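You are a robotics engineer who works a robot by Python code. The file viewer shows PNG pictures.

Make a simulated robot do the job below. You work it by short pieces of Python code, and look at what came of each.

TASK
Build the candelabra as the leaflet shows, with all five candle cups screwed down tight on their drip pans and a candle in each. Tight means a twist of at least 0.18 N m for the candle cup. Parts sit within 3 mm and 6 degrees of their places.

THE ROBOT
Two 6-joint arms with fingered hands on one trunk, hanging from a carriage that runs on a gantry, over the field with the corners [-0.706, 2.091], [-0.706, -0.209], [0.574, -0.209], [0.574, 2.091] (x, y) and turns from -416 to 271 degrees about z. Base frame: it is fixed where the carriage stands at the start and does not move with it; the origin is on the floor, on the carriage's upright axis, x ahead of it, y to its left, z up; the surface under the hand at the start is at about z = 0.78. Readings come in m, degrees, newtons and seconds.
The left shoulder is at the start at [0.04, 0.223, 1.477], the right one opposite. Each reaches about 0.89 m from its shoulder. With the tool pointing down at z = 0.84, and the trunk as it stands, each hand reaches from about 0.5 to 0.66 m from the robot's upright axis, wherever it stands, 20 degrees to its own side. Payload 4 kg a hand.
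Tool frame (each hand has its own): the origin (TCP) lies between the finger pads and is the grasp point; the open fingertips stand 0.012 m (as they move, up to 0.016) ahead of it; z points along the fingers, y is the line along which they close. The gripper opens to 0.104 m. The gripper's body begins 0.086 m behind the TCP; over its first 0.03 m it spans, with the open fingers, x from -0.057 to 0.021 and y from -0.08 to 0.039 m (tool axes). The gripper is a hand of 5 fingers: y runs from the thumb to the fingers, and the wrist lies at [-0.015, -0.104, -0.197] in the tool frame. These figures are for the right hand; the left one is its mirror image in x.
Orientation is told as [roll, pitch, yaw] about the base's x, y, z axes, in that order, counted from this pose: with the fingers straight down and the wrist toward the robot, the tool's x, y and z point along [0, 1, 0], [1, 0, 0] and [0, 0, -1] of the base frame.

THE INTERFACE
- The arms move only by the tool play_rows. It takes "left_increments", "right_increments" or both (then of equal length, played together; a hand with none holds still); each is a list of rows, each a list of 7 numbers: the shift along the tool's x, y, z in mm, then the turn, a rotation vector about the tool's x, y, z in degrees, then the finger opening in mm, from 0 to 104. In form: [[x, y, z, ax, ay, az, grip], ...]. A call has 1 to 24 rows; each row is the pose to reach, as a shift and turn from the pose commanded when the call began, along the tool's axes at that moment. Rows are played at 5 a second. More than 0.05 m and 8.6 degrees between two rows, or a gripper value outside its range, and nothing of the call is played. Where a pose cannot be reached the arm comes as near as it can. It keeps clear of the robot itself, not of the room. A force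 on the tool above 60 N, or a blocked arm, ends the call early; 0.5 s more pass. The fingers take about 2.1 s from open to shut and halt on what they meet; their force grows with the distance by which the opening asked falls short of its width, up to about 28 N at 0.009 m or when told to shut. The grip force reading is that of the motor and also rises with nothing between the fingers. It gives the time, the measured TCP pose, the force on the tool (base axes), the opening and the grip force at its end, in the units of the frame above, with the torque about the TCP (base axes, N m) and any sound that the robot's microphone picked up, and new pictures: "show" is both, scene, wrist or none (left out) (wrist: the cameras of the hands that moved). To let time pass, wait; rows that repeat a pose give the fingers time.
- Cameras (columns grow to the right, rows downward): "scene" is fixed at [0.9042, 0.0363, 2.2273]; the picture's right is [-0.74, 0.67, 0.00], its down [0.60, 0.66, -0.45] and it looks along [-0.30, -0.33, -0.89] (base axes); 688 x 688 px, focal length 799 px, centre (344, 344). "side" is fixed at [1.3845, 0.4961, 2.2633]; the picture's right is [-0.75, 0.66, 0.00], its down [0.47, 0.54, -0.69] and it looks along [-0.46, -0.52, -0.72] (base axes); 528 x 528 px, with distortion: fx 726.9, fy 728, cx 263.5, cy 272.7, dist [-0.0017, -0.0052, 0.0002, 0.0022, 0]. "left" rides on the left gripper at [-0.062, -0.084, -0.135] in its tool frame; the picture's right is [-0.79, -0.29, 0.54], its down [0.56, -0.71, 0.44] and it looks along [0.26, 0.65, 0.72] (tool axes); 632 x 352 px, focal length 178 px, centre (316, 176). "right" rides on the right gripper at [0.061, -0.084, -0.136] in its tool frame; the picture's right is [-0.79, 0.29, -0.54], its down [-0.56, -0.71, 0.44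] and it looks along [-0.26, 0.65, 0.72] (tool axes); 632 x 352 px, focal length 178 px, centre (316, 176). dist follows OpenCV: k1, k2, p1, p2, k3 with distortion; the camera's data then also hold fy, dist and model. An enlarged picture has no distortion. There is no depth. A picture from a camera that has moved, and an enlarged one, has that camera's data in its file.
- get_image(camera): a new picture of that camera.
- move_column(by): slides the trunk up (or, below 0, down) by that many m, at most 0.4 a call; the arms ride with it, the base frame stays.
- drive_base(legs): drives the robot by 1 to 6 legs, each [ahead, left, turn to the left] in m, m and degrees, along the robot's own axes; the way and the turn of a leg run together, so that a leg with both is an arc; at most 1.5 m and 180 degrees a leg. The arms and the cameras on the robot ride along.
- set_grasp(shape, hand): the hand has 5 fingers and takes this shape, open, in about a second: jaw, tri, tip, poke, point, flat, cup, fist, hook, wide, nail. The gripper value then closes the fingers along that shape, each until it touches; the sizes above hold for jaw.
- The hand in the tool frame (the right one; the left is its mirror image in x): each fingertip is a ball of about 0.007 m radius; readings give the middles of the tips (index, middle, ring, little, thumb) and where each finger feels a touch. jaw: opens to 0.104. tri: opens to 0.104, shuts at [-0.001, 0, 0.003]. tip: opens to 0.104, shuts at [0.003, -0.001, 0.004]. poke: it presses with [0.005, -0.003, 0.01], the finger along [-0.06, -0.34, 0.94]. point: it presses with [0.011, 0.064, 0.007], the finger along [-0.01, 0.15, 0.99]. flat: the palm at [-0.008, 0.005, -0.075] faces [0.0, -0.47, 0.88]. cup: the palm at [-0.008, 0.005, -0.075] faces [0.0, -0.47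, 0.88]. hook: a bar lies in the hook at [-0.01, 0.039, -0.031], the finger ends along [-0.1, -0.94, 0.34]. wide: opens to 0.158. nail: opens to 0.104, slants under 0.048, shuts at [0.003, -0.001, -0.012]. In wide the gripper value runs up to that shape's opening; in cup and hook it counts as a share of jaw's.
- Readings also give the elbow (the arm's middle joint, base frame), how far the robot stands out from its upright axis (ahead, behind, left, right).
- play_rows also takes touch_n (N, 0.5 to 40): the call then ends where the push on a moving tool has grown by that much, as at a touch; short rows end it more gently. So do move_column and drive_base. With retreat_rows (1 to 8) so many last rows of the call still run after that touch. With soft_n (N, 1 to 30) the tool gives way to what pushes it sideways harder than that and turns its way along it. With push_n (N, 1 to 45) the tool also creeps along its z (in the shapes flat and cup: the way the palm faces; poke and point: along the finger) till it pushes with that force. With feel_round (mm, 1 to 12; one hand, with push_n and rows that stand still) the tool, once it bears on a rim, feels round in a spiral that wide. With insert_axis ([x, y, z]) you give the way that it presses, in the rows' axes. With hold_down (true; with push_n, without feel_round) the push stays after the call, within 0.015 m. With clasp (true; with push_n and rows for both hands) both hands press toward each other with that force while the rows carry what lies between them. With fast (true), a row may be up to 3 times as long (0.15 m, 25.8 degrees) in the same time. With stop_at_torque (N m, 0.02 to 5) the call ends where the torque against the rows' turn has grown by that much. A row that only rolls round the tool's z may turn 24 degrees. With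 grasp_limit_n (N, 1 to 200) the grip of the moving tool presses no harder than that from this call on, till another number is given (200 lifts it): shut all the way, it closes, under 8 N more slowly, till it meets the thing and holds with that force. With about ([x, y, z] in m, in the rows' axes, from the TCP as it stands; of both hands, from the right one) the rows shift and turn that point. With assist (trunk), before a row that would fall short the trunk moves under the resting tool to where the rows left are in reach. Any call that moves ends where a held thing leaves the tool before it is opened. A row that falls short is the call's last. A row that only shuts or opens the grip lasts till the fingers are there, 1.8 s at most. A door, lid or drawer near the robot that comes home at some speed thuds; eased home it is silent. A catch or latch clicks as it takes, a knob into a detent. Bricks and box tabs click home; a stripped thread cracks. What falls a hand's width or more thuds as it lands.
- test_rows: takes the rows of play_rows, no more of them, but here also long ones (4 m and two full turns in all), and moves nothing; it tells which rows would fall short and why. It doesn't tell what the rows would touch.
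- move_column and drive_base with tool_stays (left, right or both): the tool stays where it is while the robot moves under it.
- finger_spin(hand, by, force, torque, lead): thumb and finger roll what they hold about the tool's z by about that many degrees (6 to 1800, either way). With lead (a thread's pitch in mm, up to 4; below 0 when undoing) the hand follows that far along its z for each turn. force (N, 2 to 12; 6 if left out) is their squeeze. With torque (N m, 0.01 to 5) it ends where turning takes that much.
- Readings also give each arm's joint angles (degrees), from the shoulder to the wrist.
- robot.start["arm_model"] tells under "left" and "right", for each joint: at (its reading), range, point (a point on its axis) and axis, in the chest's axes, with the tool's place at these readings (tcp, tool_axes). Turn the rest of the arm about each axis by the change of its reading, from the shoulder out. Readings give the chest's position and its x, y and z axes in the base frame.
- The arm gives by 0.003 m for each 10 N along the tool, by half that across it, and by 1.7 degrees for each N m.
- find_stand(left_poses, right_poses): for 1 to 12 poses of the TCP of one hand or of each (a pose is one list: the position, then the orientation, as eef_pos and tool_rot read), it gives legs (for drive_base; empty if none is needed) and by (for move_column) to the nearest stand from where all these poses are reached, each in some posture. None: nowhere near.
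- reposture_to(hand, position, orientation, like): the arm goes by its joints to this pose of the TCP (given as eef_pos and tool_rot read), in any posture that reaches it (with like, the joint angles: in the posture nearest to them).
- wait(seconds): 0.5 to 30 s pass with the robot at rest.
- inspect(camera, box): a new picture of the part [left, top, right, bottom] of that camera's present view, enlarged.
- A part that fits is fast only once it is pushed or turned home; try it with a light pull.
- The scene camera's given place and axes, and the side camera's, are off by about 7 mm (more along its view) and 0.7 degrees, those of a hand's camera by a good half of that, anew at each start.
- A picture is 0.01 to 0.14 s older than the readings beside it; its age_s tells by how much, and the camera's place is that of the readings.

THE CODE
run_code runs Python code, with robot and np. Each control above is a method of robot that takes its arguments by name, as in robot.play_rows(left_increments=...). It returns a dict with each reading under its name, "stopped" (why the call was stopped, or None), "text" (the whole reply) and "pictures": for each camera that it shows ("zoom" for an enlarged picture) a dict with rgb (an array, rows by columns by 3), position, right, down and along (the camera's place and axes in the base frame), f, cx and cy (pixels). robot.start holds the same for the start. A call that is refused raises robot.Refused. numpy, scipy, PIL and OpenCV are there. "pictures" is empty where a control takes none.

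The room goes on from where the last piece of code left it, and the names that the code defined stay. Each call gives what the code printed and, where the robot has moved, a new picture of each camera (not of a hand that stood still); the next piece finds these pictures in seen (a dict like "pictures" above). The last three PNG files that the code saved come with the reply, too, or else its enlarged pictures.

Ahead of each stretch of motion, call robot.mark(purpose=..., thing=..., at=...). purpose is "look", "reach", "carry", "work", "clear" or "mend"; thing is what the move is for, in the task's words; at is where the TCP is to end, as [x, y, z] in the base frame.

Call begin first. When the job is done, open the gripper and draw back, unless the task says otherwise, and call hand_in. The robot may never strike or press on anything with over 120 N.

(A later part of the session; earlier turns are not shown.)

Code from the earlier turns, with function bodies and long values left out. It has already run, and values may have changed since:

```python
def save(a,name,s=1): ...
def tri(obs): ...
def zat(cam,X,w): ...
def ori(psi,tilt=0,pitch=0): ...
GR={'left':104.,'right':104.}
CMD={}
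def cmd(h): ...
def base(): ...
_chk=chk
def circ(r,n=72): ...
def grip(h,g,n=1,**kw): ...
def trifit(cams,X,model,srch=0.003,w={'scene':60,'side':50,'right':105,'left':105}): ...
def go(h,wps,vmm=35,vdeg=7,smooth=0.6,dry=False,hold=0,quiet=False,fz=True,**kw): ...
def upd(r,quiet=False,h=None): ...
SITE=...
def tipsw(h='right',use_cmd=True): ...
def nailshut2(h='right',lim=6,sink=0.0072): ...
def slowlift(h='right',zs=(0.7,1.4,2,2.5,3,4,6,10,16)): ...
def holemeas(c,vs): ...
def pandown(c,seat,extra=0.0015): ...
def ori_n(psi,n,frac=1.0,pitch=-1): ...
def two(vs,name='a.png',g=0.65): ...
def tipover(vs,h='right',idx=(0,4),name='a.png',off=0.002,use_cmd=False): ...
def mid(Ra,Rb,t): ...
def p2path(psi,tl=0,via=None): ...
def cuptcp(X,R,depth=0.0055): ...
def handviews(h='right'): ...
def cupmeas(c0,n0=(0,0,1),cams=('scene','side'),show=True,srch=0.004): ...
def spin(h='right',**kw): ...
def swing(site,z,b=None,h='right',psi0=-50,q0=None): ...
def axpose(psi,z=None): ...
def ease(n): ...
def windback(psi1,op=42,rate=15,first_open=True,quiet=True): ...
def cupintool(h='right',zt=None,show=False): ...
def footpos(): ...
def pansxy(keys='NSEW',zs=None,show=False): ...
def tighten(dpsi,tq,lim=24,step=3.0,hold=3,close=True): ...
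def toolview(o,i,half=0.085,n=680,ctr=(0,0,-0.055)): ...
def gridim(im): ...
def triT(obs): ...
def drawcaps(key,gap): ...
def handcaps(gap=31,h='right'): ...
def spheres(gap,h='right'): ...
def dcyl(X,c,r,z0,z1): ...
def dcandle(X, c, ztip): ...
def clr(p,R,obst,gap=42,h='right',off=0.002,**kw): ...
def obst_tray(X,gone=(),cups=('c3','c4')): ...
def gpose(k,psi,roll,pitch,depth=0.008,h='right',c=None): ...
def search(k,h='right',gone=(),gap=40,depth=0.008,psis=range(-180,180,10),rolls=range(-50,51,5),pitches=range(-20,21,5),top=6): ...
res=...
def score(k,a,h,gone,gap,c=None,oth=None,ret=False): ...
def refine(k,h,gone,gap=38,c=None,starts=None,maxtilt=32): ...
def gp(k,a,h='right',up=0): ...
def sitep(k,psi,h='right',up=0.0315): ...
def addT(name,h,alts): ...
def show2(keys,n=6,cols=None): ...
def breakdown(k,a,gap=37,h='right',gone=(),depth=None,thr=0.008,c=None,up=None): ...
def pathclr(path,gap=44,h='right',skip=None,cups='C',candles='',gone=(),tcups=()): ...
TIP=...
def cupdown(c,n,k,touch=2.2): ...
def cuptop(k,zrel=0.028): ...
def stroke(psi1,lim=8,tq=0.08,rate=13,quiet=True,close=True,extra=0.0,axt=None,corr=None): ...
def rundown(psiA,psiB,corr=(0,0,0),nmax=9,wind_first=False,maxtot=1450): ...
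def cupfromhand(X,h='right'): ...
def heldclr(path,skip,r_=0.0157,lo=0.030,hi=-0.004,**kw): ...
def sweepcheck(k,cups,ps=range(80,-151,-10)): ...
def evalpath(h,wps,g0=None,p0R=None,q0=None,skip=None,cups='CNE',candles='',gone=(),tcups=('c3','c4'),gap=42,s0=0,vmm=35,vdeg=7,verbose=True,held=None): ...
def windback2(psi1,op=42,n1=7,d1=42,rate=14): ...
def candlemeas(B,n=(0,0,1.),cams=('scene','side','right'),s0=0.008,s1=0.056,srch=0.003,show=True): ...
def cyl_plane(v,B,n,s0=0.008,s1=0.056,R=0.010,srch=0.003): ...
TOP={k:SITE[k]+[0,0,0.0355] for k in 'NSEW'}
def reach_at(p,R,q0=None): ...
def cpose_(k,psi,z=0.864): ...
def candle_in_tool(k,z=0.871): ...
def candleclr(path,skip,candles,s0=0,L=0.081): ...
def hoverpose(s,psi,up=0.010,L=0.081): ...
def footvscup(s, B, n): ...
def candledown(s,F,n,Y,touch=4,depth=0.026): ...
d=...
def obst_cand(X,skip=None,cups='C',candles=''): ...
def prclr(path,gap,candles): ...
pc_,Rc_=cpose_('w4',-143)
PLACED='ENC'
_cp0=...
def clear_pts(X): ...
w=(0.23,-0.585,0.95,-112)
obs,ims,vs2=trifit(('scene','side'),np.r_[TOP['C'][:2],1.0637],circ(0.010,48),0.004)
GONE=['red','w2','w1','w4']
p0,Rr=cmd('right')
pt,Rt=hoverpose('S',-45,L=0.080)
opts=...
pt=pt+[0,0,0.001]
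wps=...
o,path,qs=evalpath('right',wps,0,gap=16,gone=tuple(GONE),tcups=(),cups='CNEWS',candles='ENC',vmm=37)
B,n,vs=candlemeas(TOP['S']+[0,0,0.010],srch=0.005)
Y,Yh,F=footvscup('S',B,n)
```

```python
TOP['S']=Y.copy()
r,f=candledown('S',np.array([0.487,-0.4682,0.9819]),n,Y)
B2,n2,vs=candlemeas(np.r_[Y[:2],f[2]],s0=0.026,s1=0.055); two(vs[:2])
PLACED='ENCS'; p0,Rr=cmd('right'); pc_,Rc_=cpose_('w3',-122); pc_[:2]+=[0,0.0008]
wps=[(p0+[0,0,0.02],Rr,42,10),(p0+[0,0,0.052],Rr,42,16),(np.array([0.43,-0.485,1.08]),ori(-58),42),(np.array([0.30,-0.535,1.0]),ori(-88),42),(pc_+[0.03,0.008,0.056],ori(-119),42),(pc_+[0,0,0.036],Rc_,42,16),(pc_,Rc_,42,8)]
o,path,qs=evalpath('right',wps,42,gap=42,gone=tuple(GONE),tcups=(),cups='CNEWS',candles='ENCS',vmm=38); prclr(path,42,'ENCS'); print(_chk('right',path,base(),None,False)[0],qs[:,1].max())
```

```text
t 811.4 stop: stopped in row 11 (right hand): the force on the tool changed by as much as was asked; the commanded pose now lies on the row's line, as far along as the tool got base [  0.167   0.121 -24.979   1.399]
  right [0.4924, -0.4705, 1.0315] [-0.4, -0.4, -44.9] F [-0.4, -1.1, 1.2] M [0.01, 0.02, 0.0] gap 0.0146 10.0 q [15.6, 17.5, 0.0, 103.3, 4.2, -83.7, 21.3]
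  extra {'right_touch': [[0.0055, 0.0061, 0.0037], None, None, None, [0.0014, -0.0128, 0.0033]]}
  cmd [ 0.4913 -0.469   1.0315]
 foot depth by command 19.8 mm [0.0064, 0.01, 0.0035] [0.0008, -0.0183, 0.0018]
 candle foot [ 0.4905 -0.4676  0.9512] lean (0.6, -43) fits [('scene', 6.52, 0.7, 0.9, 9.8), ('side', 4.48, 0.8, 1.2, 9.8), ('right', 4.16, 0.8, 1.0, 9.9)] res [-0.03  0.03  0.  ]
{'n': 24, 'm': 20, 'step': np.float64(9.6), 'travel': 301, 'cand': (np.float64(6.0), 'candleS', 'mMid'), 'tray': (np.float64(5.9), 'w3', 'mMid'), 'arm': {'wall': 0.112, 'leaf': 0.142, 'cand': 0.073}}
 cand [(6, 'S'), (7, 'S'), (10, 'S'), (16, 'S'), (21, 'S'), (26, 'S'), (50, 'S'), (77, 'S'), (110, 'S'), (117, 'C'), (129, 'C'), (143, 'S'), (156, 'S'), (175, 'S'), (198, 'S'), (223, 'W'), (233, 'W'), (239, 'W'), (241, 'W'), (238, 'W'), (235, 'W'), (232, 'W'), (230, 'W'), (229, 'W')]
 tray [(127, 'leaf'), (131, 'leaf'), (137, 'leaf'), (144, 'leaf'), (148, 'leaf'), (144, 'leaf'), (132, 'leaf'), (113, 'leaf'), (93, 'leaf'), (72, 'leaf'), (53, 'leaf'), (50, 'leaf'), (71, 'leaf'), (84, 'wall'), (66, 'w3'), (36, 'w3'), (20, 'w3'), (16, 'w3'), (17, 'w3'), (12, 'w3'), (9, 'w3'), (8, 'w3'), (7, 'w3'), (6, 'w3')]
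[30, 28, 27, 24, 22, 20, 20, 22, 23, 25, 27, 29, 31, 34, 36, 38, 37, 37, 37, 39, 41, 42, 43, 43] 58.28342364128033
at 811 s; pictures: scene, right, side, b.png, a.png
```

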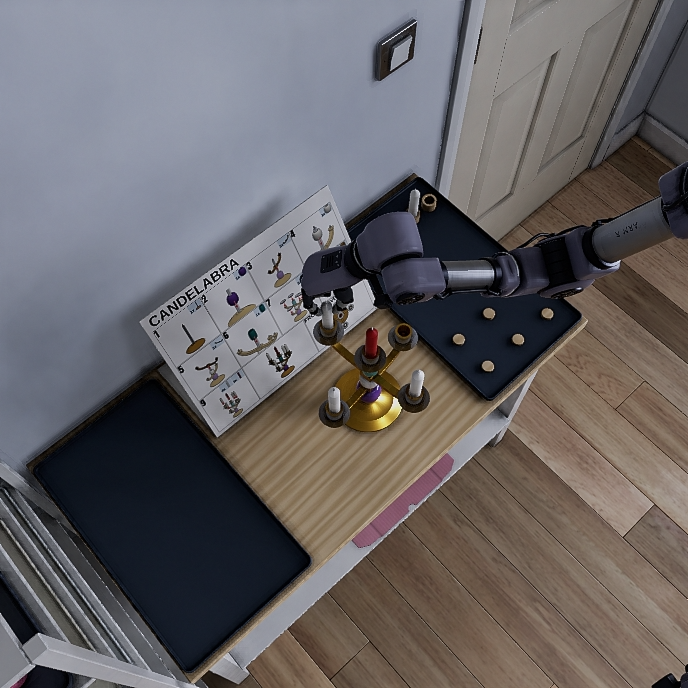

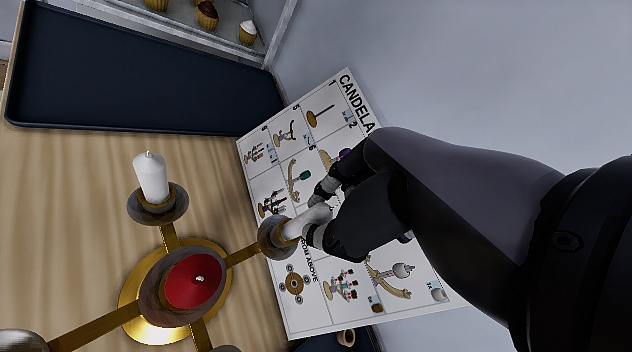

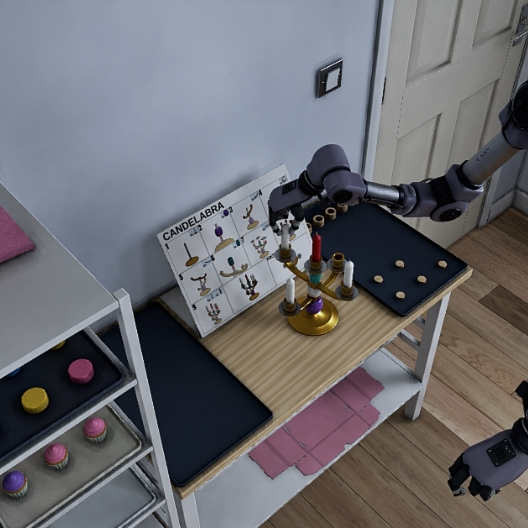

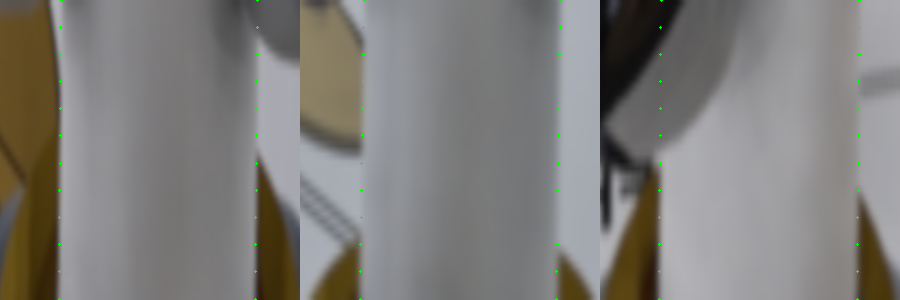

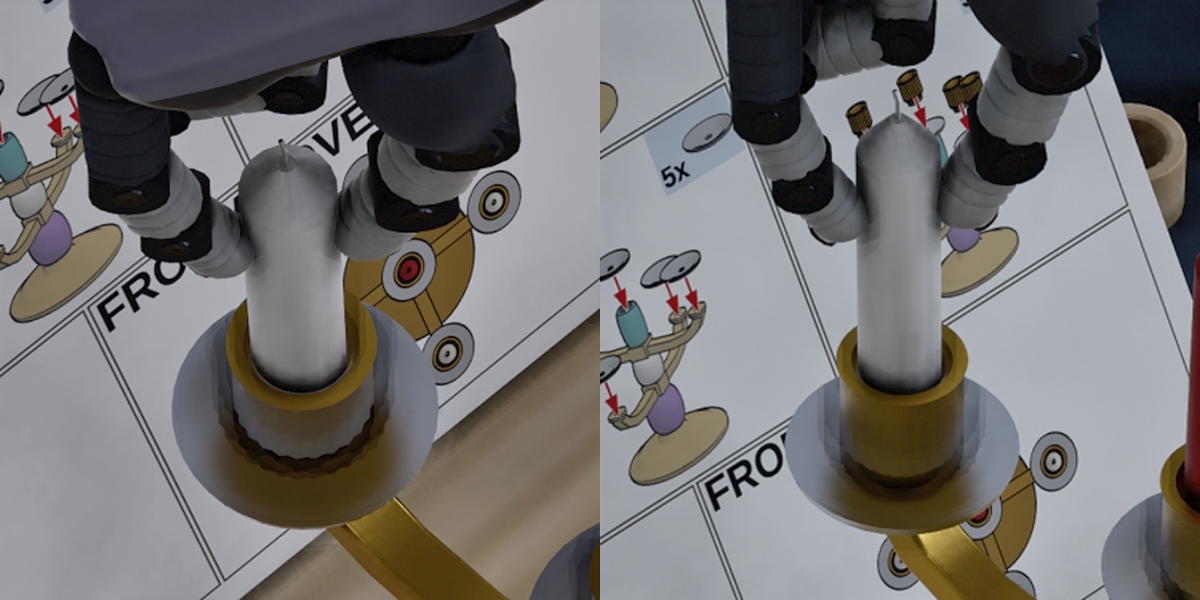

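```python
obs,ims,vs2=trifit(('scene','side'),np.r_[0.491,-0.468,1.040],circ(0.010,48),0.003); X,e=tri(obs); print(X,e,'over cup top',X[2]-TOP['S'][2])
obs,ims2,vs2=trifit(('scene','side'),np.r_[0.491,-0.468,1.050],circ(0.002,24),0.002); X2,e=tri(obs); print(X2,e,X2[2]-TOP['S'][2])
obs,ims3,vs2=trifit(('scene','side'),np.r_[0.467,-0.272,1.050],circ(0.002,24),0.002); X2,e=tri(obs); print('N',X2,e,X2[2]-TOP['N'][2])
save(np.hstack(ims+ims2+ims3),'c.png')
```

```text
scene [ 0.4922 -0.4668  1.04  ] 2.9
   side [ 0.4931 -0.4666  1.04  ] 2.22
[ 0.4918 -0.4677  1.0384] [0.0002 0.0002] over cup top 0.06742035056406892
   scene [ 0.492  -0.4674  1.05  ] 2.02
   side [ 0.4926 -0.4673  1.05  ] 2.86
[ 0.4918 -0.4679  1.0492] [0.0002 0.0002] 0.07818803371922356
   scene [ 0.4665 -0.2721  1.05  ] 2.32
   side [ 0.4668 -0.2723  1.05  ] 2.79
N [ 0.4666 -0.2723  1.05  ] [0.0002 0.0002] 0.0782613753215381
at 811 s; pictures: c.png
```

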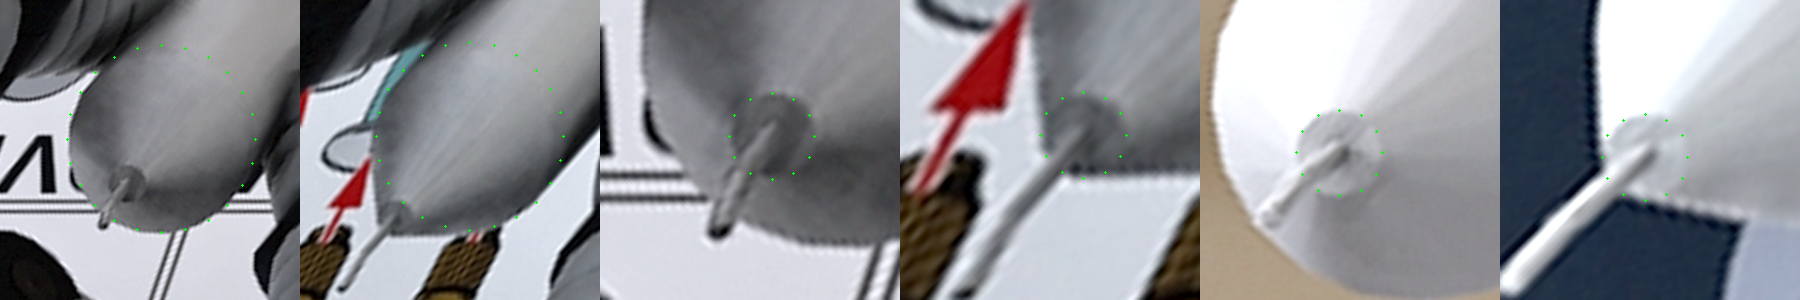

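```python
robot.mark(purpose='clear',thing='white candle',at=(p0+[0,0,0.052]).tolist())
r=grip('right',42,grasp_limit_n=200)
robot.mark(purpose='reach',thing='white candle',at=pc_.tolist())
r=go('right',wps,vmm=38)
a=candle_in_tool('w3')
GONE=['red','w2','w1','w4','w3']; p0,Rr=cmd('right'); TOP['W']=np.array([0.381,-0.3825,0.9234]); TIP['W']=TOP['W']-[0,0,0.026]
Y,ims=cuptop('W',0.026); TOP['W']=Y.copy()
for psi in (-55,-65,-75):
    pt,Rt=hoverpose('W',psi,L=0.0805); pt=pt+[0.0015,0.0005,0]
    wps=[(p0+[0,0,0.012],Rr,0,6),(p0+[0,0,0.044],Rr,0,14),(np.array([0.17,-0.585,0.935]),ori(-112),0),(np.array([0.30,-0.46,1.015]),ori(psi-20),0),(pt+[-0.016,-0.014,0.013],Rt,0),(pt,Rt,0,10)]
    o,path,qs=evalpath('right',wps+[(pt-[0,0,0.032],Rt,0,10)],0,gap=42,gone=tuple(GONE),tcups=(),cups='CNEWS',candles='ENCS')
    print(_chk('right',path,base(),None,False)[0])
candleclr(path,'W','ENCS')
```

```text
t 813.1 stop: None base [  0.167   0.121 -24.979   1.399]
  right [0.4925, -0.4704, 1.031] [-0.4, -0.4, -44.9] F [-0.17, 0.04, 0.47] M [-0.01, 0.03, -0.02] gap 0.0413 0.1 q [15.6, 17.5, 0.0, 103.3, 4.2, -83.6, 21.3]
  tips [[0.0076, 0.0262, 0.0037], [-0.0101, -0.0042, -0.0468], [-0.0267, -0.0072, -0.0564], [-0.0424, -0.0102, -0.0617], [-0.0004, -0.0305, 0.0032]]
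t 818.4 stop: None base [  0.167   0.121 -24.979   1.399]
  right [0.1174, -0.6137, 0.8632] [0.0, 0.0, -121.8] F [0.9, -0.5, 0.4] M [0.03, 0.02, 0.01] gap 0.0409 0.1 q [-21.7, 48.9, 0.0, 83.3, 11.4, -70.3, 107.4]
  cmd [ 0.1169 -0.6133  0.8638]
 hand cam [ 0.1181 -0.6145  0.871 ] diff [-2.1 -0.5  0. ] score 3.2
 shoulder in tool [ 1.   0.3 -7.8]
 cup W [ 0.3812 -0.3834  0.9235] over tip 26.1 [np.float64(3.2), np.float64(3.5)] [0.14 0.14]
{'n': 23, 'm': 14, 'step': np.float64(11.9), 'travel': 301, 'cand': (np.float64(45.2), 'cupW', 'tDist'), 'tray': (np.float64(46.7), 'wall', 'iProx'), 'arm': {'wall': 0.112, 'leaf': 0.15, 'cand': 0.096}}
[43, 42, 41, 39, 36, 34, 34, 33, 32, 27, 23, 20, 17, 15, 14, 14, 14, 15, 16, 18, 19, 20, 20]
{'n': 23, 'm': 16, 'step': np.float64(10.7), 'travel': 313, 'cand': (np.float64(45.3), 'cupW', 'tDist'), 'tray': (np.float64(46.7), 'wall', 'iProx'), 'arm': {'wall': 0.112, 'leaf': 0.15, 'cand': 0.088}}
[43, 42, 41, 39, 36, 34, 34, 34, 32, 28, 24, 21, 19, 17, 16, 16, 16, 17, 19, 20, 21, 22, 22]
{'n': 23, 'm': 13, 'step': np.float64(9.9), 'travel': 329, 'cand': (np.float64(45.3), 'cupW', 'tDist'), 'tray': (np.float64(46.7), 'wall', 'iProx'), 'arm': {'wall': 0.112, 'leaf': 0.15, 'cand': 0.074}}
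[43, 42, 41, 39, 36, 34, 34, 35, 31, 26, 21, 16, 13, 13, 14, 16, 17, 18, 20, 21, 23, 25, 25]
 candle clearance [(-21, 'hw3'), (-22, 'hw3'), (-19, 'hw3'), (-7, 'hw3'), (5, 'hw3'), (19, 'hw3'), (34, 'hred'), (54, 'hred'), (75, 'hw2'), (88, 'leaf'), (81, 'leaf'), (86, 'leaf'), (83, 'panW'), (60, 'panW'), (32, 'cupW'), (13, 'cupW'), (7, 'cupW'), (2, 'cupW'), (-4, 'cupW'), (-13, 'cupW'), (-23, 'cupW'), (-24, 'cupW'), (-24, 'cupW')]
at 818 s; pictures: scene, right, side, b.png
```

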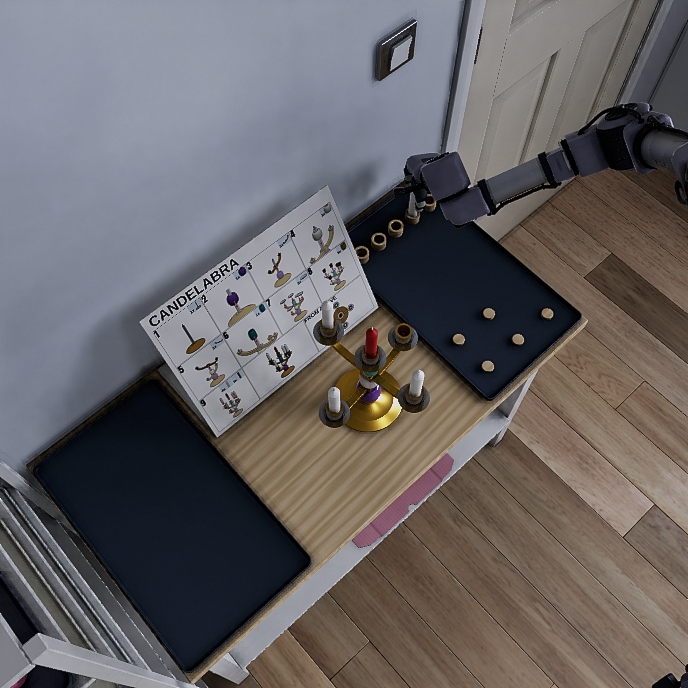

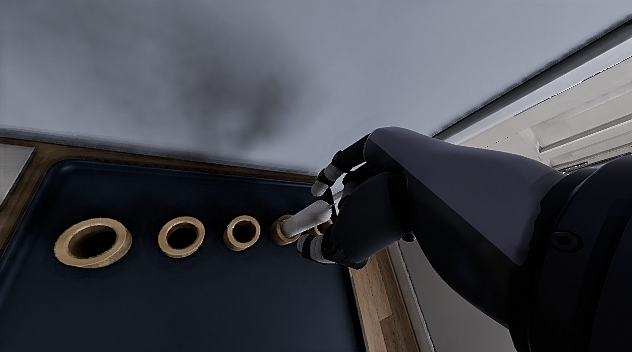

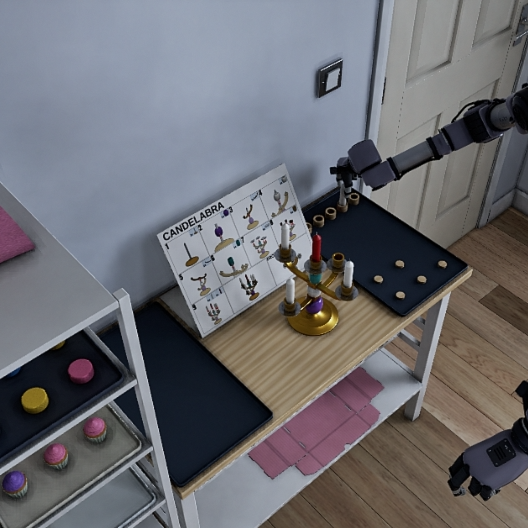

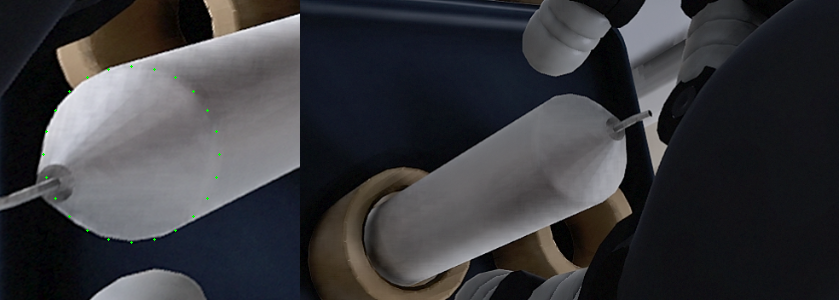

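```python
p0,Rr=cmd('right')
r=robot.play_rows(right_increments=[[-1.3,0,0,0,0,0,42],[-1.3,0,0,0,0,0,0]],grasp_limit_n=10); GR['right']=0; CMD['right']=(p0+Rr@np.array([-0.0013,0,0]),Rr); upd(r,h='right'); print(r['right_fingertips'])
assert r.get('right_touch') and r['right_touch'][0] is not None and r['right_touch'][4] is not None
p0,Rr=cmd('right'); psi=-65
pt,Rt=hoverpose('W',psi,L=0.081); pt=pt+[0.0005,0.0,0]
wps=[(p0+[0,0,0.012],Rr,0,6),(p0+[0,0,0.044],Rr,0,14),(np.array([0.17,-0.585,0.935]),ori(-112),0),(np.array([0.30,-0.46,1.015]),ori(psi-20),0),(pt+[-0.016,-0.014,0.013],Rt,0),(pt,Rt,0,10)]
robot.mark(purpose='carry',thing='white candle',at=(pt-[0,0,0.032]).tolist())
r=go('right',wps,vmm=33)
B,n,vs=candlemeas(TOP['W']+[0,0,0.010],srch=0.005); two(vs[:2])
TIP['W']=TOP['W']-[0,0,0.026]; Y,Yh,F=footvscup('W',B,n)
```

```text
t 820.0 stop: None base [  0.167   0.121 -24.979   1.399]
  right [0.1153, -0.6121, 0.8632] [0.0, 0.0, -121.9] F [-0.8, -0.1, 0.3] M [-0.04, -0.01, 0.01] gap 0.0152 10.2 q [-22.2, 49.1, 0.0, 83.5, 11.5, -70.0, 107.7]
  extra {'right_touch': [[0.0063, 0.0076, 0.0038], None, None, None, [-0.0001, -0.0098, 0.0022]]}
[[0.0069, 0.0136, 0.0041], [-0.0097, -0.0029, -0.0493], [-0.0255, -0.0063, -0.057], [-0.0421, -0.01, -0.0643], [-0.0005, -0.0157, 0.0031]]
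t 824.4 stop: None base [  0.167   0.121 -24.979   1.399]
  right [0.3781, -0.3858, 1.0131] [-0.1, 0.0, -65.1] F [0.4, 0.9, -0.3] M [-0.06, 0.04, -0.01] gap 0.0138 10.5 q [-4.8, 10.0, 0.0, 125.1, -14.5, -92.2, 39.2]
  extra {'right_touch': [[0.0069, 0.0088, 0.0038], None, None, None, [0.0017, -0.0093, 0.0038]]}
  cmd [ 0.379  -0.3854  1.0142]
 candle foot [ 0.3798 -0.3824  0.9335] lean (2.3, -72) fits [('scene', 7.89, -1.5, 0.2, 10.0), ('side', 6.8, -1.3, 0.5, 10.0), ('right', 4.36, -1.4, -0.5, 10.0)] res [ 0.09 -0.09  0.  ]
 cup W [ 0.3809 -0.3835  0.9232] over tip 25.7 [np.float64(2.2), np.float64(2.7)] [0.14 0.14]
   scene [ 0.3811 -0.3811  0.9335] 3.83
   side [ 0.3818 -0.3809  0.9335] 3.1
 mouth by hand cam [ 0.3797 -0.3837  0.9235] 2.3 foot by fixed cams [ 0.3808 -0.3816  0.9324] [0.18 0.18]
at 824 s; pictures: scene, right, side, b.png, a.png, c.png
```

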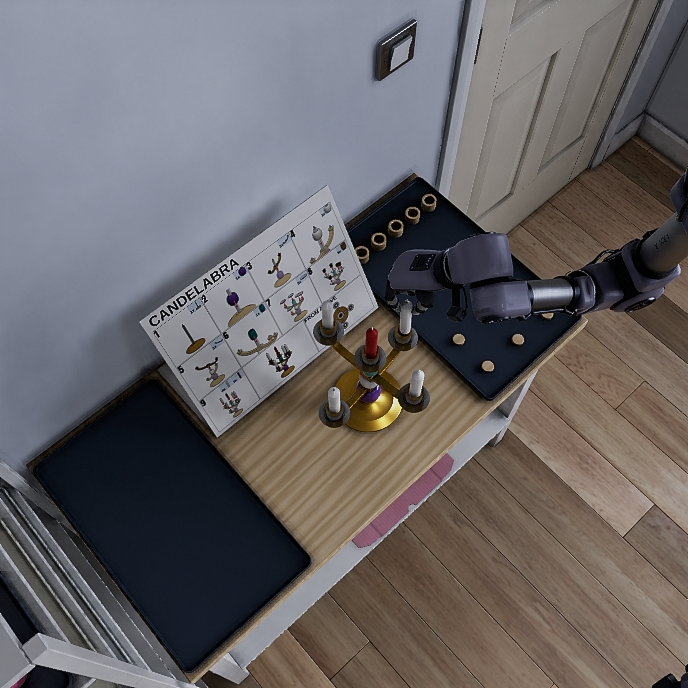

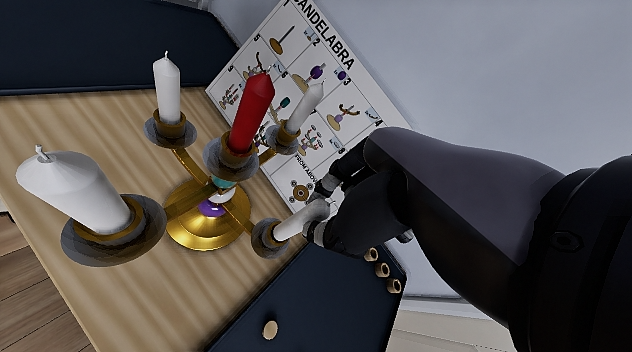

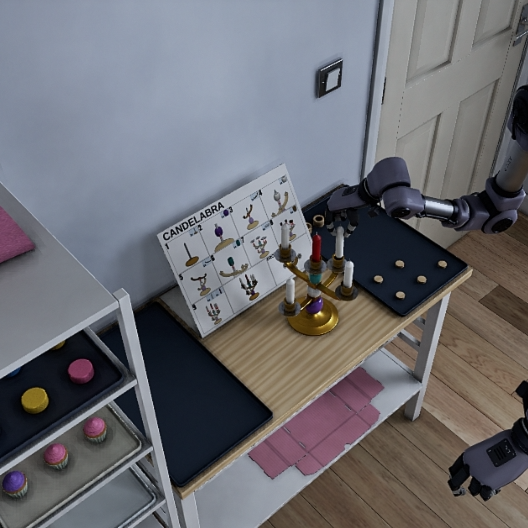

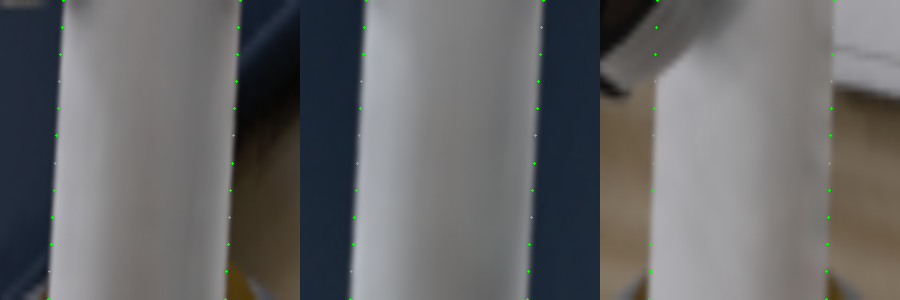

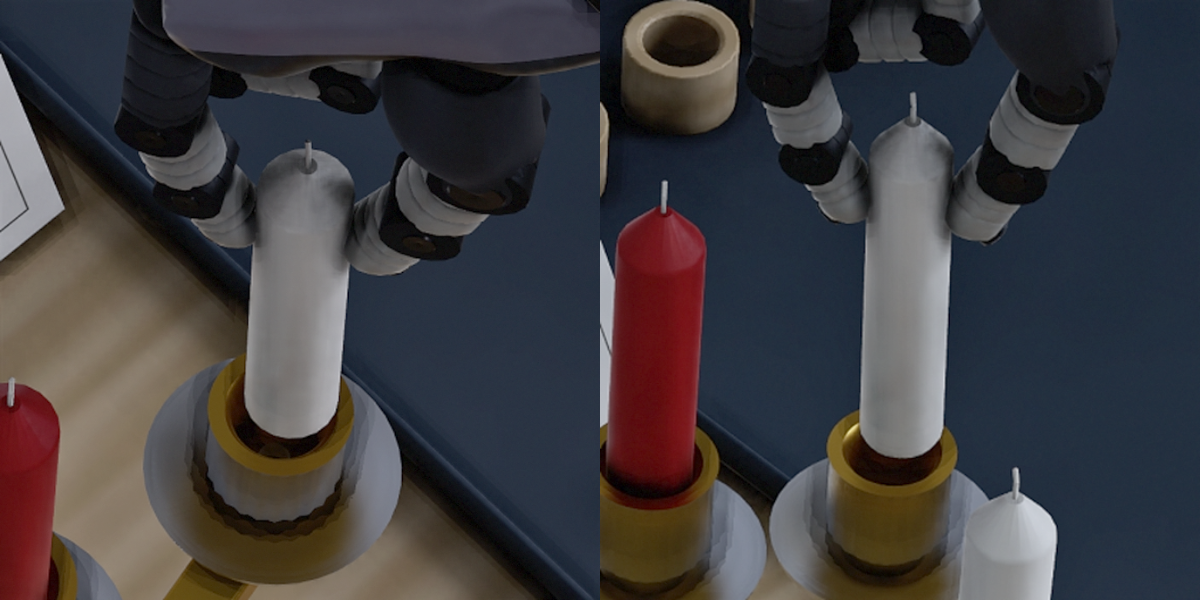

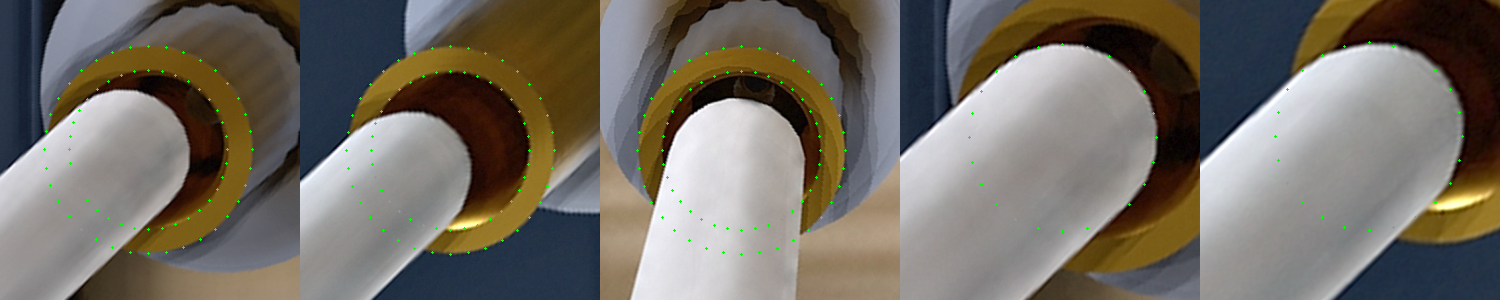

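```python
TOP['W']=Y.copy()
r,f=candledown('W',np.array([0.3808,-0.3816,0.9324]),n,Y)
B2,n2,vs=candlemeas(np.r_[Y[:2],f[2]],s0=0.026,s1=0.055); two(vs[:2])
obs,ims2,vs2=trifit(('scene','side'),TOP['W']+[0,0,0.078],circ(0.002,24),0.003); X2,e=tri(obs); print(X2,e,X2[2]-TOP['W'][2]); save(np.hstack(ims2),'c.png')
PLACED='ENCSW'; p0,Rr=cmd('right')
for e_,ps in [((0.30,-0.42,1.05),-70),((0.27,-0.42,1.04),-75),((0.29,-0.45,1.06),-75)]:
    wps=[(p0+[0,0,0.02],Rr,42,10),(p0+[0,0,0.054],Rr,42,16),(np.array(e_),ori(ps),42,25)]
    o,path,qs=evalpath('right',wps,42,gap=42,gone=tuple(GONE),tcups=(),cups='CNEWS',candles='ENCSW'); prclr(path,42,'ENCSW')
```

```text
t 827.1 stop: stopped in row 10 (right hand): the force on the tool changed by as much as was asked; the commanded pose now lies on the row's line, as far along as the tool got base [  0.167   0.121 -24.979   1.399]
  right [0.3788, -0.3851, 0.9819] [-0.4, -2.2, -65.1] F [-1.1, -0.2, 1.1] M [0.07, 0.01, -0.02] gap 0.0145 10.8 q [-8.1, 7.6, 0.0, 121.2, -18.5, -83.6, 40.2]
  extra {'right_touch': [[0.006, 0.0084, 0.004], None, None, None, [0.0004, -0.0113, 0.0039]]}
  cmd [ 0.3781 -0.3842  0.9819]
 foot depth by command 23.2 mm [0.007, 0.0118, 0.0035] [-0.0009, -0.016, 0.0026]
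 candle foot [ 0.3815 -0.3838  0.9   ] lean (0.7, 64) fits [('scene', 7.65, 0.3, 0.2, 9.9), ('side', 6.66, 0.6, 0.4, 9.9), ('right', 5.17, 0.7, 0.8, 10.0)] res [ 0.18 -0.19  0.01]
   scene [ 0.3817 -0.3828  1.0012] 2.39
   side [ 0.3819 -0.3832  1.0012] 2.52
[ 0.382  -0.3828  1.0016] [0.0002 0.0002] 0.07835021182725388
{'n': 10, 'm': 6, 'step': np.float64(11.9), 'travel': 165, 'cand': (np.float64(7.0), 'candleW', 'mMid'), 'tray': (np.float64(176.5), 'leaf', 'iDist'), 'arm': {'wall': 0.299, 'leaf': 0.284, 'cand': 0.09}}
 cand [(7, 'W'), (9, 'W'), (10, 'W'), (17, 'W'), (23, 'W'), (30, 'W'), (44, 'W'), (64, 'W'), (80, 'W'), (87, 'W')]
 tray [(177, 'leaf'), (181, 'leaf'), (186, 'leaf'), (192, 'leaf'), (198, 'leaf'), (197, 'leaf'), (191, 'leaf'), (184, 'leaf'), (178, 'leaf'), (177, 'leaf')]
{'n': 11, 'm': -99, 'step': np.float64(22.2), 'travel': 222, 'cand': (np.float64(7.0), 'candleW', 'mMid'), 'tray': (np.float64(174.7), 'leaf', 'iMid'), 'arm': {'wall': 0.294, 'leaf': 0.284, 'cand': 0.09}}
 cand [(7, 'W'), (9, 'W'), (11, 'W'), (17, 'W'), (22, 'W'), (28, 'W'), (42, 'W'), (62, 'W'), (83, 'W'), (100, 'W'), (106, 'W')]
 tray [(177, 'leaf'), (181, 'leaf'), (186, 'leaf'), (193, 'leaf'), (198, 'leaf'), (197, 'leaf'), (191, 'leaf'), (184, 'leaf'), (178, 'leaf'), (175, 'leaf'), (175, 'leaf')]
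{'n': 11, 'm': -99, 'step': np.float64(22.8), 'travel': 238, 'cand': (np.float64(7.0), 'candleW', 'mMid'), 'tray': (np.float64(155.3), 'leaf', 'iDist'), 'arm': {'wall': 0.277, 'leaf': 0.275, 'cand': 0.09}}
 cand [(7, 'W'), (9, 'W'), (11, 'W'), (17, 'W'), (23, 'W'), (31, 'W'), (46, 'W'), (64, 'W'), (85, 'W'), (101, 'W'), (107, 'W')]
 tray [(177, 'leaf'), (181, 'leaf'), (186, 'leaf'), (193, 'leaf'), (198, 'leaf'), (194, 'leaf'), (185, 'leaf'), (175, 'leaf'), (165, 'leaf'), (157, 'leaf'), (155, 'leaf')]
at 827 s; pictures: scene, right, side, b.png, a.png, c.png
```

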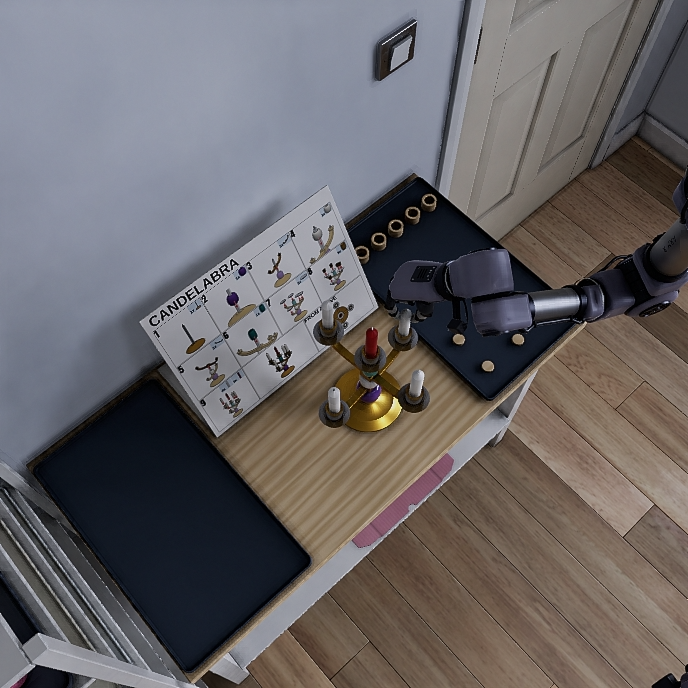

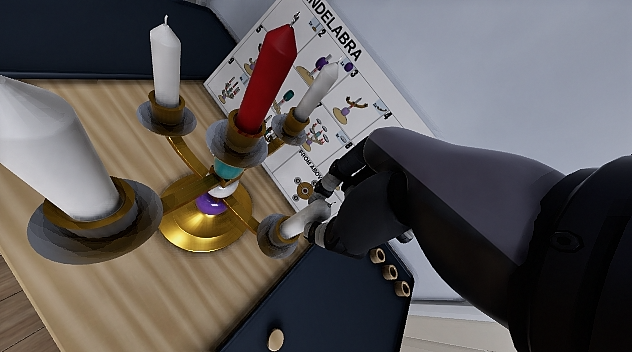

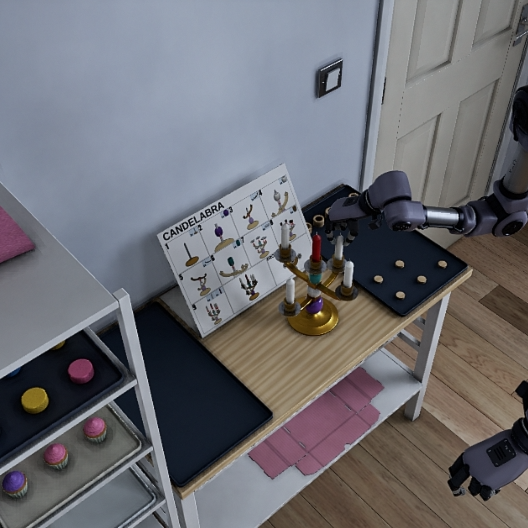

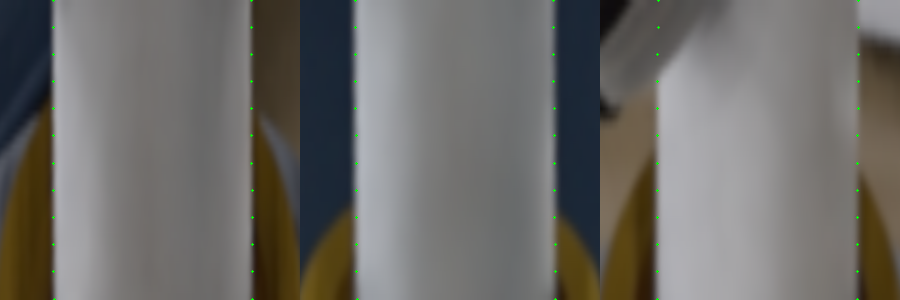

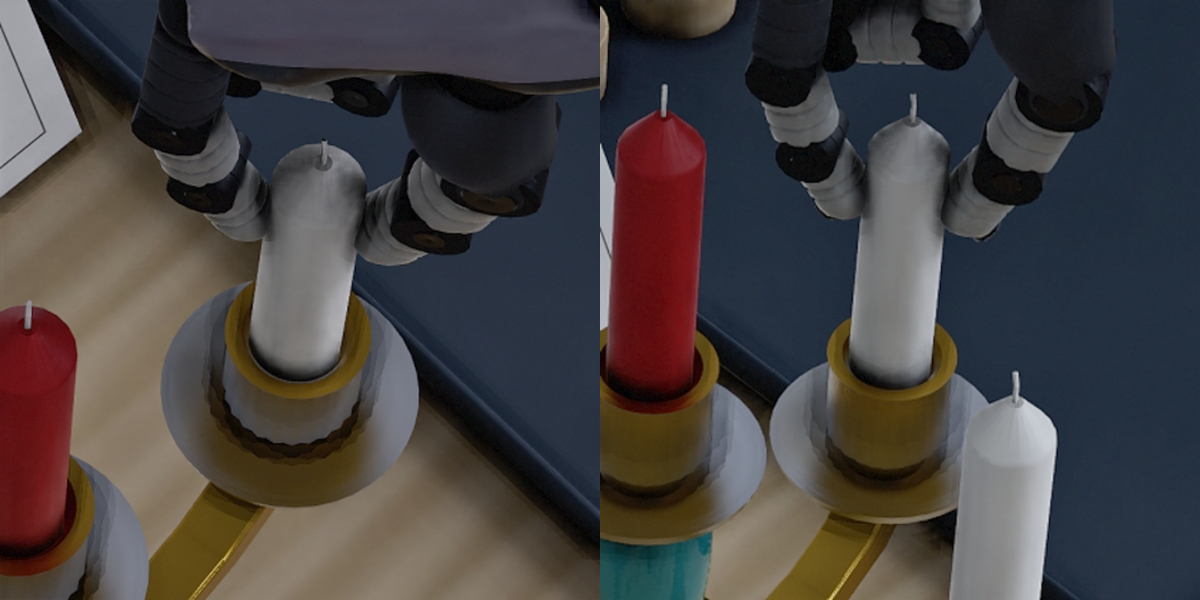

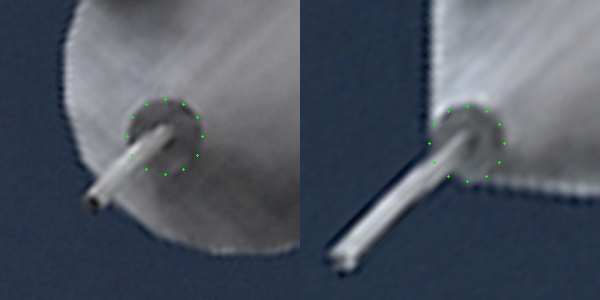

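```python
e_=np.array([0.275,-0.50,1.035])
wps=[(p0+[0,0,0.02],Rr,42,10),(p0+[0,0,0.054],Rr,42,16),(e_,ori(-85),42,28)]
o,path,qs=evalpath('right',wps,42,gap=42,gone=tuple(GONE),tcups=(),cups='CNEWS',candles='ENCSW'); prclr(path,42,'ENCSW')
assert o['m']>5
robot.mark(purpose='clear',thing='white candle',at=e_.tolist())
r=grip('right',42,grasp_limit_n=200)
r=go('right',wps)
res={}
for k in 'CNSEW':
    Y,ims=cuptop(k,TOP[k][2]-TIP[k][2]); obs,ims2,vs2=trifit(('scene','side'),TOP[k]+[0,0,0.078],circ(0.002,24),0.003); X2,e=tri(obs); res[k]=(Y,X2)
for k,(Y,X2) in res.items(): print(k,'cup',Y,'tip-cup',((X2-Y)*1000).round(1),'lean %.1f'%np.degrees(np.arctan(np.linalg.norm((X2-Y)[:2])/0.078)))
d=res['E'][0]-res['W'][0]; print('lower arm',np.degrees(np.arctan2(d[1],d[0])),'dz',d[2]); d=res['N'][0]-res['S'][0]; print('upper arm',np.degrees(np.arctan2(d[1],d[0]))-90,'dz',d[2])
z=footpos()
two([zat('scene',np.array([0.478,-0.37,0.93]),170),zat('side',np.array([0.478,-0.37,0.93]),140)])
```

```text
{'n': 12, 'm': -99, 'step': np.float64(19.6), 'travel': 238, 'cand': (np.float64(7.0), 'candleW', 'mMid'), 'tray': (np.float64(103.0), 'leaf', 'iMid'), 'arm': {'wall': 0.228, 'leaf': 0.223, 'cand': 0.09}}
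 cand [(7, 'W'), (9, 'W'), (11, 'W'), (17, 'W'), (22, 'W'), (27, 'W'), (40, 'W'), (60, 'W'), (82, 'W'), (104, 'W'), (122, 'W'), (129, 'W')]
 tray [(177, 'leaf'), (181, 'leaf'), (186, 'leaf'), (193, 'leaf'), (197, 'leaf'), (188, 'leaf'), (170, 'leaf'), (152, 'leaf'), (134, 'leaf'), (117, 'leaf'), (106, 'leaf'), (103, 'leaf')]
Traceback (most recent call last):
  File "code251", line 4, in <module>
    assert o['m']>5
           ^^^^^^^^
AssertionError
at 827 s; pictures: none, as the robot has not moved
```

```python
best=None
for e_,ps in [((0.28,-0.50,1.0),-88),((0.29,-0.52,1.0),-88),((0.29,-0.50,1.01),-90)]:
    e_=np.array(e_); wps=[(p0+[0,0,0.02],Rr,42,10),(p0+[0,0,0.054],Rr,42,16),(np.array([0.345,-0.425,1.034]),ori(-73),42,28),(e_,ori(ps),42,28)]
    o,path,qs=evalpath('right',wps,42,gap=42,gone=tuple(GONE),tcups=(),cups='CNEWS',candles='ENCSW'); prclr(path,42,'ENCSW')
    if o['m']>8 and (best is None or o['step']<best[0]): best=(o['step'],wps,e_)
assert best
_,wps,e_=best
robot.mark(purpose='clear',thing='white candle',at=e_.tolist())
r=grip('right',42,grasp_limit_n=200)
r=go('right',wps)
res={}
for k in 'CNSEW':
    Y,ims=cuptop(k,TOP[k][2]-TIP[k][2]); obs,ims2,vs2=trifit(('scene','side'),TOP[k]+[0,0,0.078],circ(0.002,24),0.003); X2,e=tri(obs); res[k]=(Y,X2)
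for k,(Y,X2) in res.items(): print(k,'cup',Y,'tip-cup',((X2-Y)*1000).round(1),'lean %.1f'%np.degrees(np.arctan(np.linalg.norm((X2-Y)[:2])/0.078)))
d=res['E'][0]-res['W'][0]; print('lower arm',np.degrees(np.arctan2(d[1],d[0])),'dz',d[2]); d=res['N'][0]-res['S'][0]; print('upper arm',np.degrees(np.arctan2(d[1],d[0]))-90,'dz',d[2])
z=footpos()
two([zat('scene',np.array([0.478,-0.37,0.93]),170),zat('side',np.array([0.478,-0.37,0.93]),140)])
```

```text
{'n': 12, 'm': 15, 'step': np.float64(8.7), 'travel': 170, 'cand': (np.float64(7.0), 'candleW', 'mMid'), 'tray': (np.float64(85.4), 'leaf', 'iMid'), 'arm': {'wall': 0.228, 'leaf': 0.206, 'cand': 0.09}}
 cand [(7, 'W'), (9, 'W'), (11, 'W'), (17, 'W'), (22, 'W'), (26, 'W'), (39, 'W'), (56, 'W'), (73, 'W'), (92, 'W'), (107, 'W'), (113, 'W')]
 tray [(177, 'leaf'), (181, 'leaf'), (186, 'leaf'), (193, 'leaf'), (196, 'leaf'), (186, 'leaf'), (166, 'leaf'), (145, 'leaf'), (124, 'leaf'), (103, 'leaf'), (89, 'leaf'), (85, 'leaf')]
{'n': 12, 'm': 15, 'step': np.float64(8.9), 'travel': 167, 'cand': (np.float64(7.2), 'candleW', 'mMid'), 'tray': (np.float64(65.6), 'leaf', 'iMid'), 'arm': {'wall': 0.208, 'leaf': 0.186, 'cand': 0.09}}
 cand [(7, 'W'), (9, 'W'), (11, 'W'), (18, 'W'), (22, 'W'), (28, 'W'), (42, 'W'), (58, 'W'), (77, 'W'), (96, 'W'), (113, 'W'), (119, 'W')]
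 tray [(177, 'leaf'), (181, 'leaf'), (187, 'leaf'), (194, 'leaf'), (196, 'leaf'), (182, 'leaf'), (161, 'leaf'), (137, 'leaf'), (113, 'leaf'), (89, 'leaf'), (71, 'leaf'), (66, 'leaf')]
{'n': 12, 'm': 15, 'step': np.float64(8.6), 'travel': 153, 'cand': (np.float64(7.0), 'candleW', 'mMid'), 'tray': (np.float64(86.9), 'leaf', 'iMid'), 'arm': {'wall': 0.228, 'leaf': 0.208, 'cand': 0.09}}
 cand [(7, 'W'), (9, 'W'), (10, 'W'), (17, 'W'), (21, 'W'), (25, 'W'), (36, 'W'), (52, 'W'), (69, 'W'), (87, 'W'), (101, 'W'), (107, 'W')]
 tray [(177, 'leaf'), (181, 'leaf'), (186, 'leaf'), (192, 'leaf'), (197, 'leaf'), (189, 'leaf'), (170, 'leaf'), (149, 'leaf'), (128, 'leaf'), (106, 'leaf'), (92, 'leaf'), (87, 'leaf')]
t 828.6 stop: None base [  0.167   0.121 -24.979   1.399]
  right [0.3788, -0.385, 0.9816] [-0.4, -2.2, -65.1] F [-0.18, -0.03, 0.59] M [0.02, 0.0, -0.04] gap 0.0418 0.1 q [-8.1, 7.6, 0.0, 121.2, -18.5, -83.5, 40.2]
  tips [[0.008, 0.0269, 0.0045], [-0.0096, -0.0032, -0.0479], [-0.0264, -0.0075, -0.056], [-0.042, -0.0103, -0.0628], [-0.001, -0.0296, 0.0032]]
t 831.4 stop: None base [  0.167   0.121 -24.979   1.399]
  right [0.2904, -0.4989, 1.0097] [0.3, 0.2, -90.0] F [0.1, -0.5, 0.7] M [0.01, -0.01, 0.01] gap 0.0419 0.2 q [-14.8, 44.5, 0.0, 120.0, 6.3, -93.0, 82.4]
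  cmd [ 0.2901 -0.4998  1.0099]
 cup C [ 0.4784 -0.3701  0.9954] over tip 25.8 [np.float64(2.5), np.float64(2.8)] [0.14 0.14]
   scene [ 0.4756 -0.3707  1.0734] 1.95
   side [ 0.4788 -0.3706  1.0734] 1.94
 cup N [ 0.4666 -0.2725  0.9717] over tip 25.9 [np.float64(2.2), np.float64(2.3)] [0.13 0.13]
   scene [ 0.4664 -0.2723  1.0497] 2.28
   side [ 0.4666 -0.2725  1.0497] 2.52
 cup S [ 0.49   -0.4675  0.9711] over tip 25.9 [np.float64(2.4), np.float64(2.9)] [0.11 0.11]
   scene [ 0.4902 -0.4676  1.049 ] 2.07
   side [ 0.4877 -0.469   1.049 ] 2.42
 cup E [ 0.5754 -0.3564  0.9237] over tip 26.2 [np.float64(2.3), np.float64(2.4)] [0.13 0.13]
   scene [ 0.5748 -0.3565  1.001 ] 2.11
   side [ 0.5747 -0.3569  1.001 ] 2.17
 cup W [ 0.3809 -0.3835  0.9232] over tip 25.7 [np.float64(2.1), np.float64(2.2)] [0.13 0.13]
   scene [ 0.3807 -0.3864  1.0012] 2.38
   side [ 0.3815 -0.3841  1.0012] 2.53
C cup [ 0.4784 -0.3701  0.9954] tip-cup [-3.7 -2.9 73.7] lean 3.4
N cup [ 0.4666 -0.2725  0.9717] tip-cup [-0.2  0.2 78. ] lean 0.2
S cup [ 0.49   -0.4675  0.9711] tip-cup [ 1.8  2.4 83.1] lean 2.2
E cup [ 0.5754 -0.3564  0.9237] tip-cup [-0.3  0.1 78.1] lean 0.2
W cup [ 0.3809 -0.3835  0.9232] tip-cup [-2.4 -4.  73.8] lean 3.4
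lower arm 7.937101247957325 dz 0.0005146083558263959
upper arm 6.842118921983712 dz 0.0006037365942218598
 foot shift [-0.34 -0.06  0.  ] 3.3
at 831 s; pictures: scene, right, side, a.png
```

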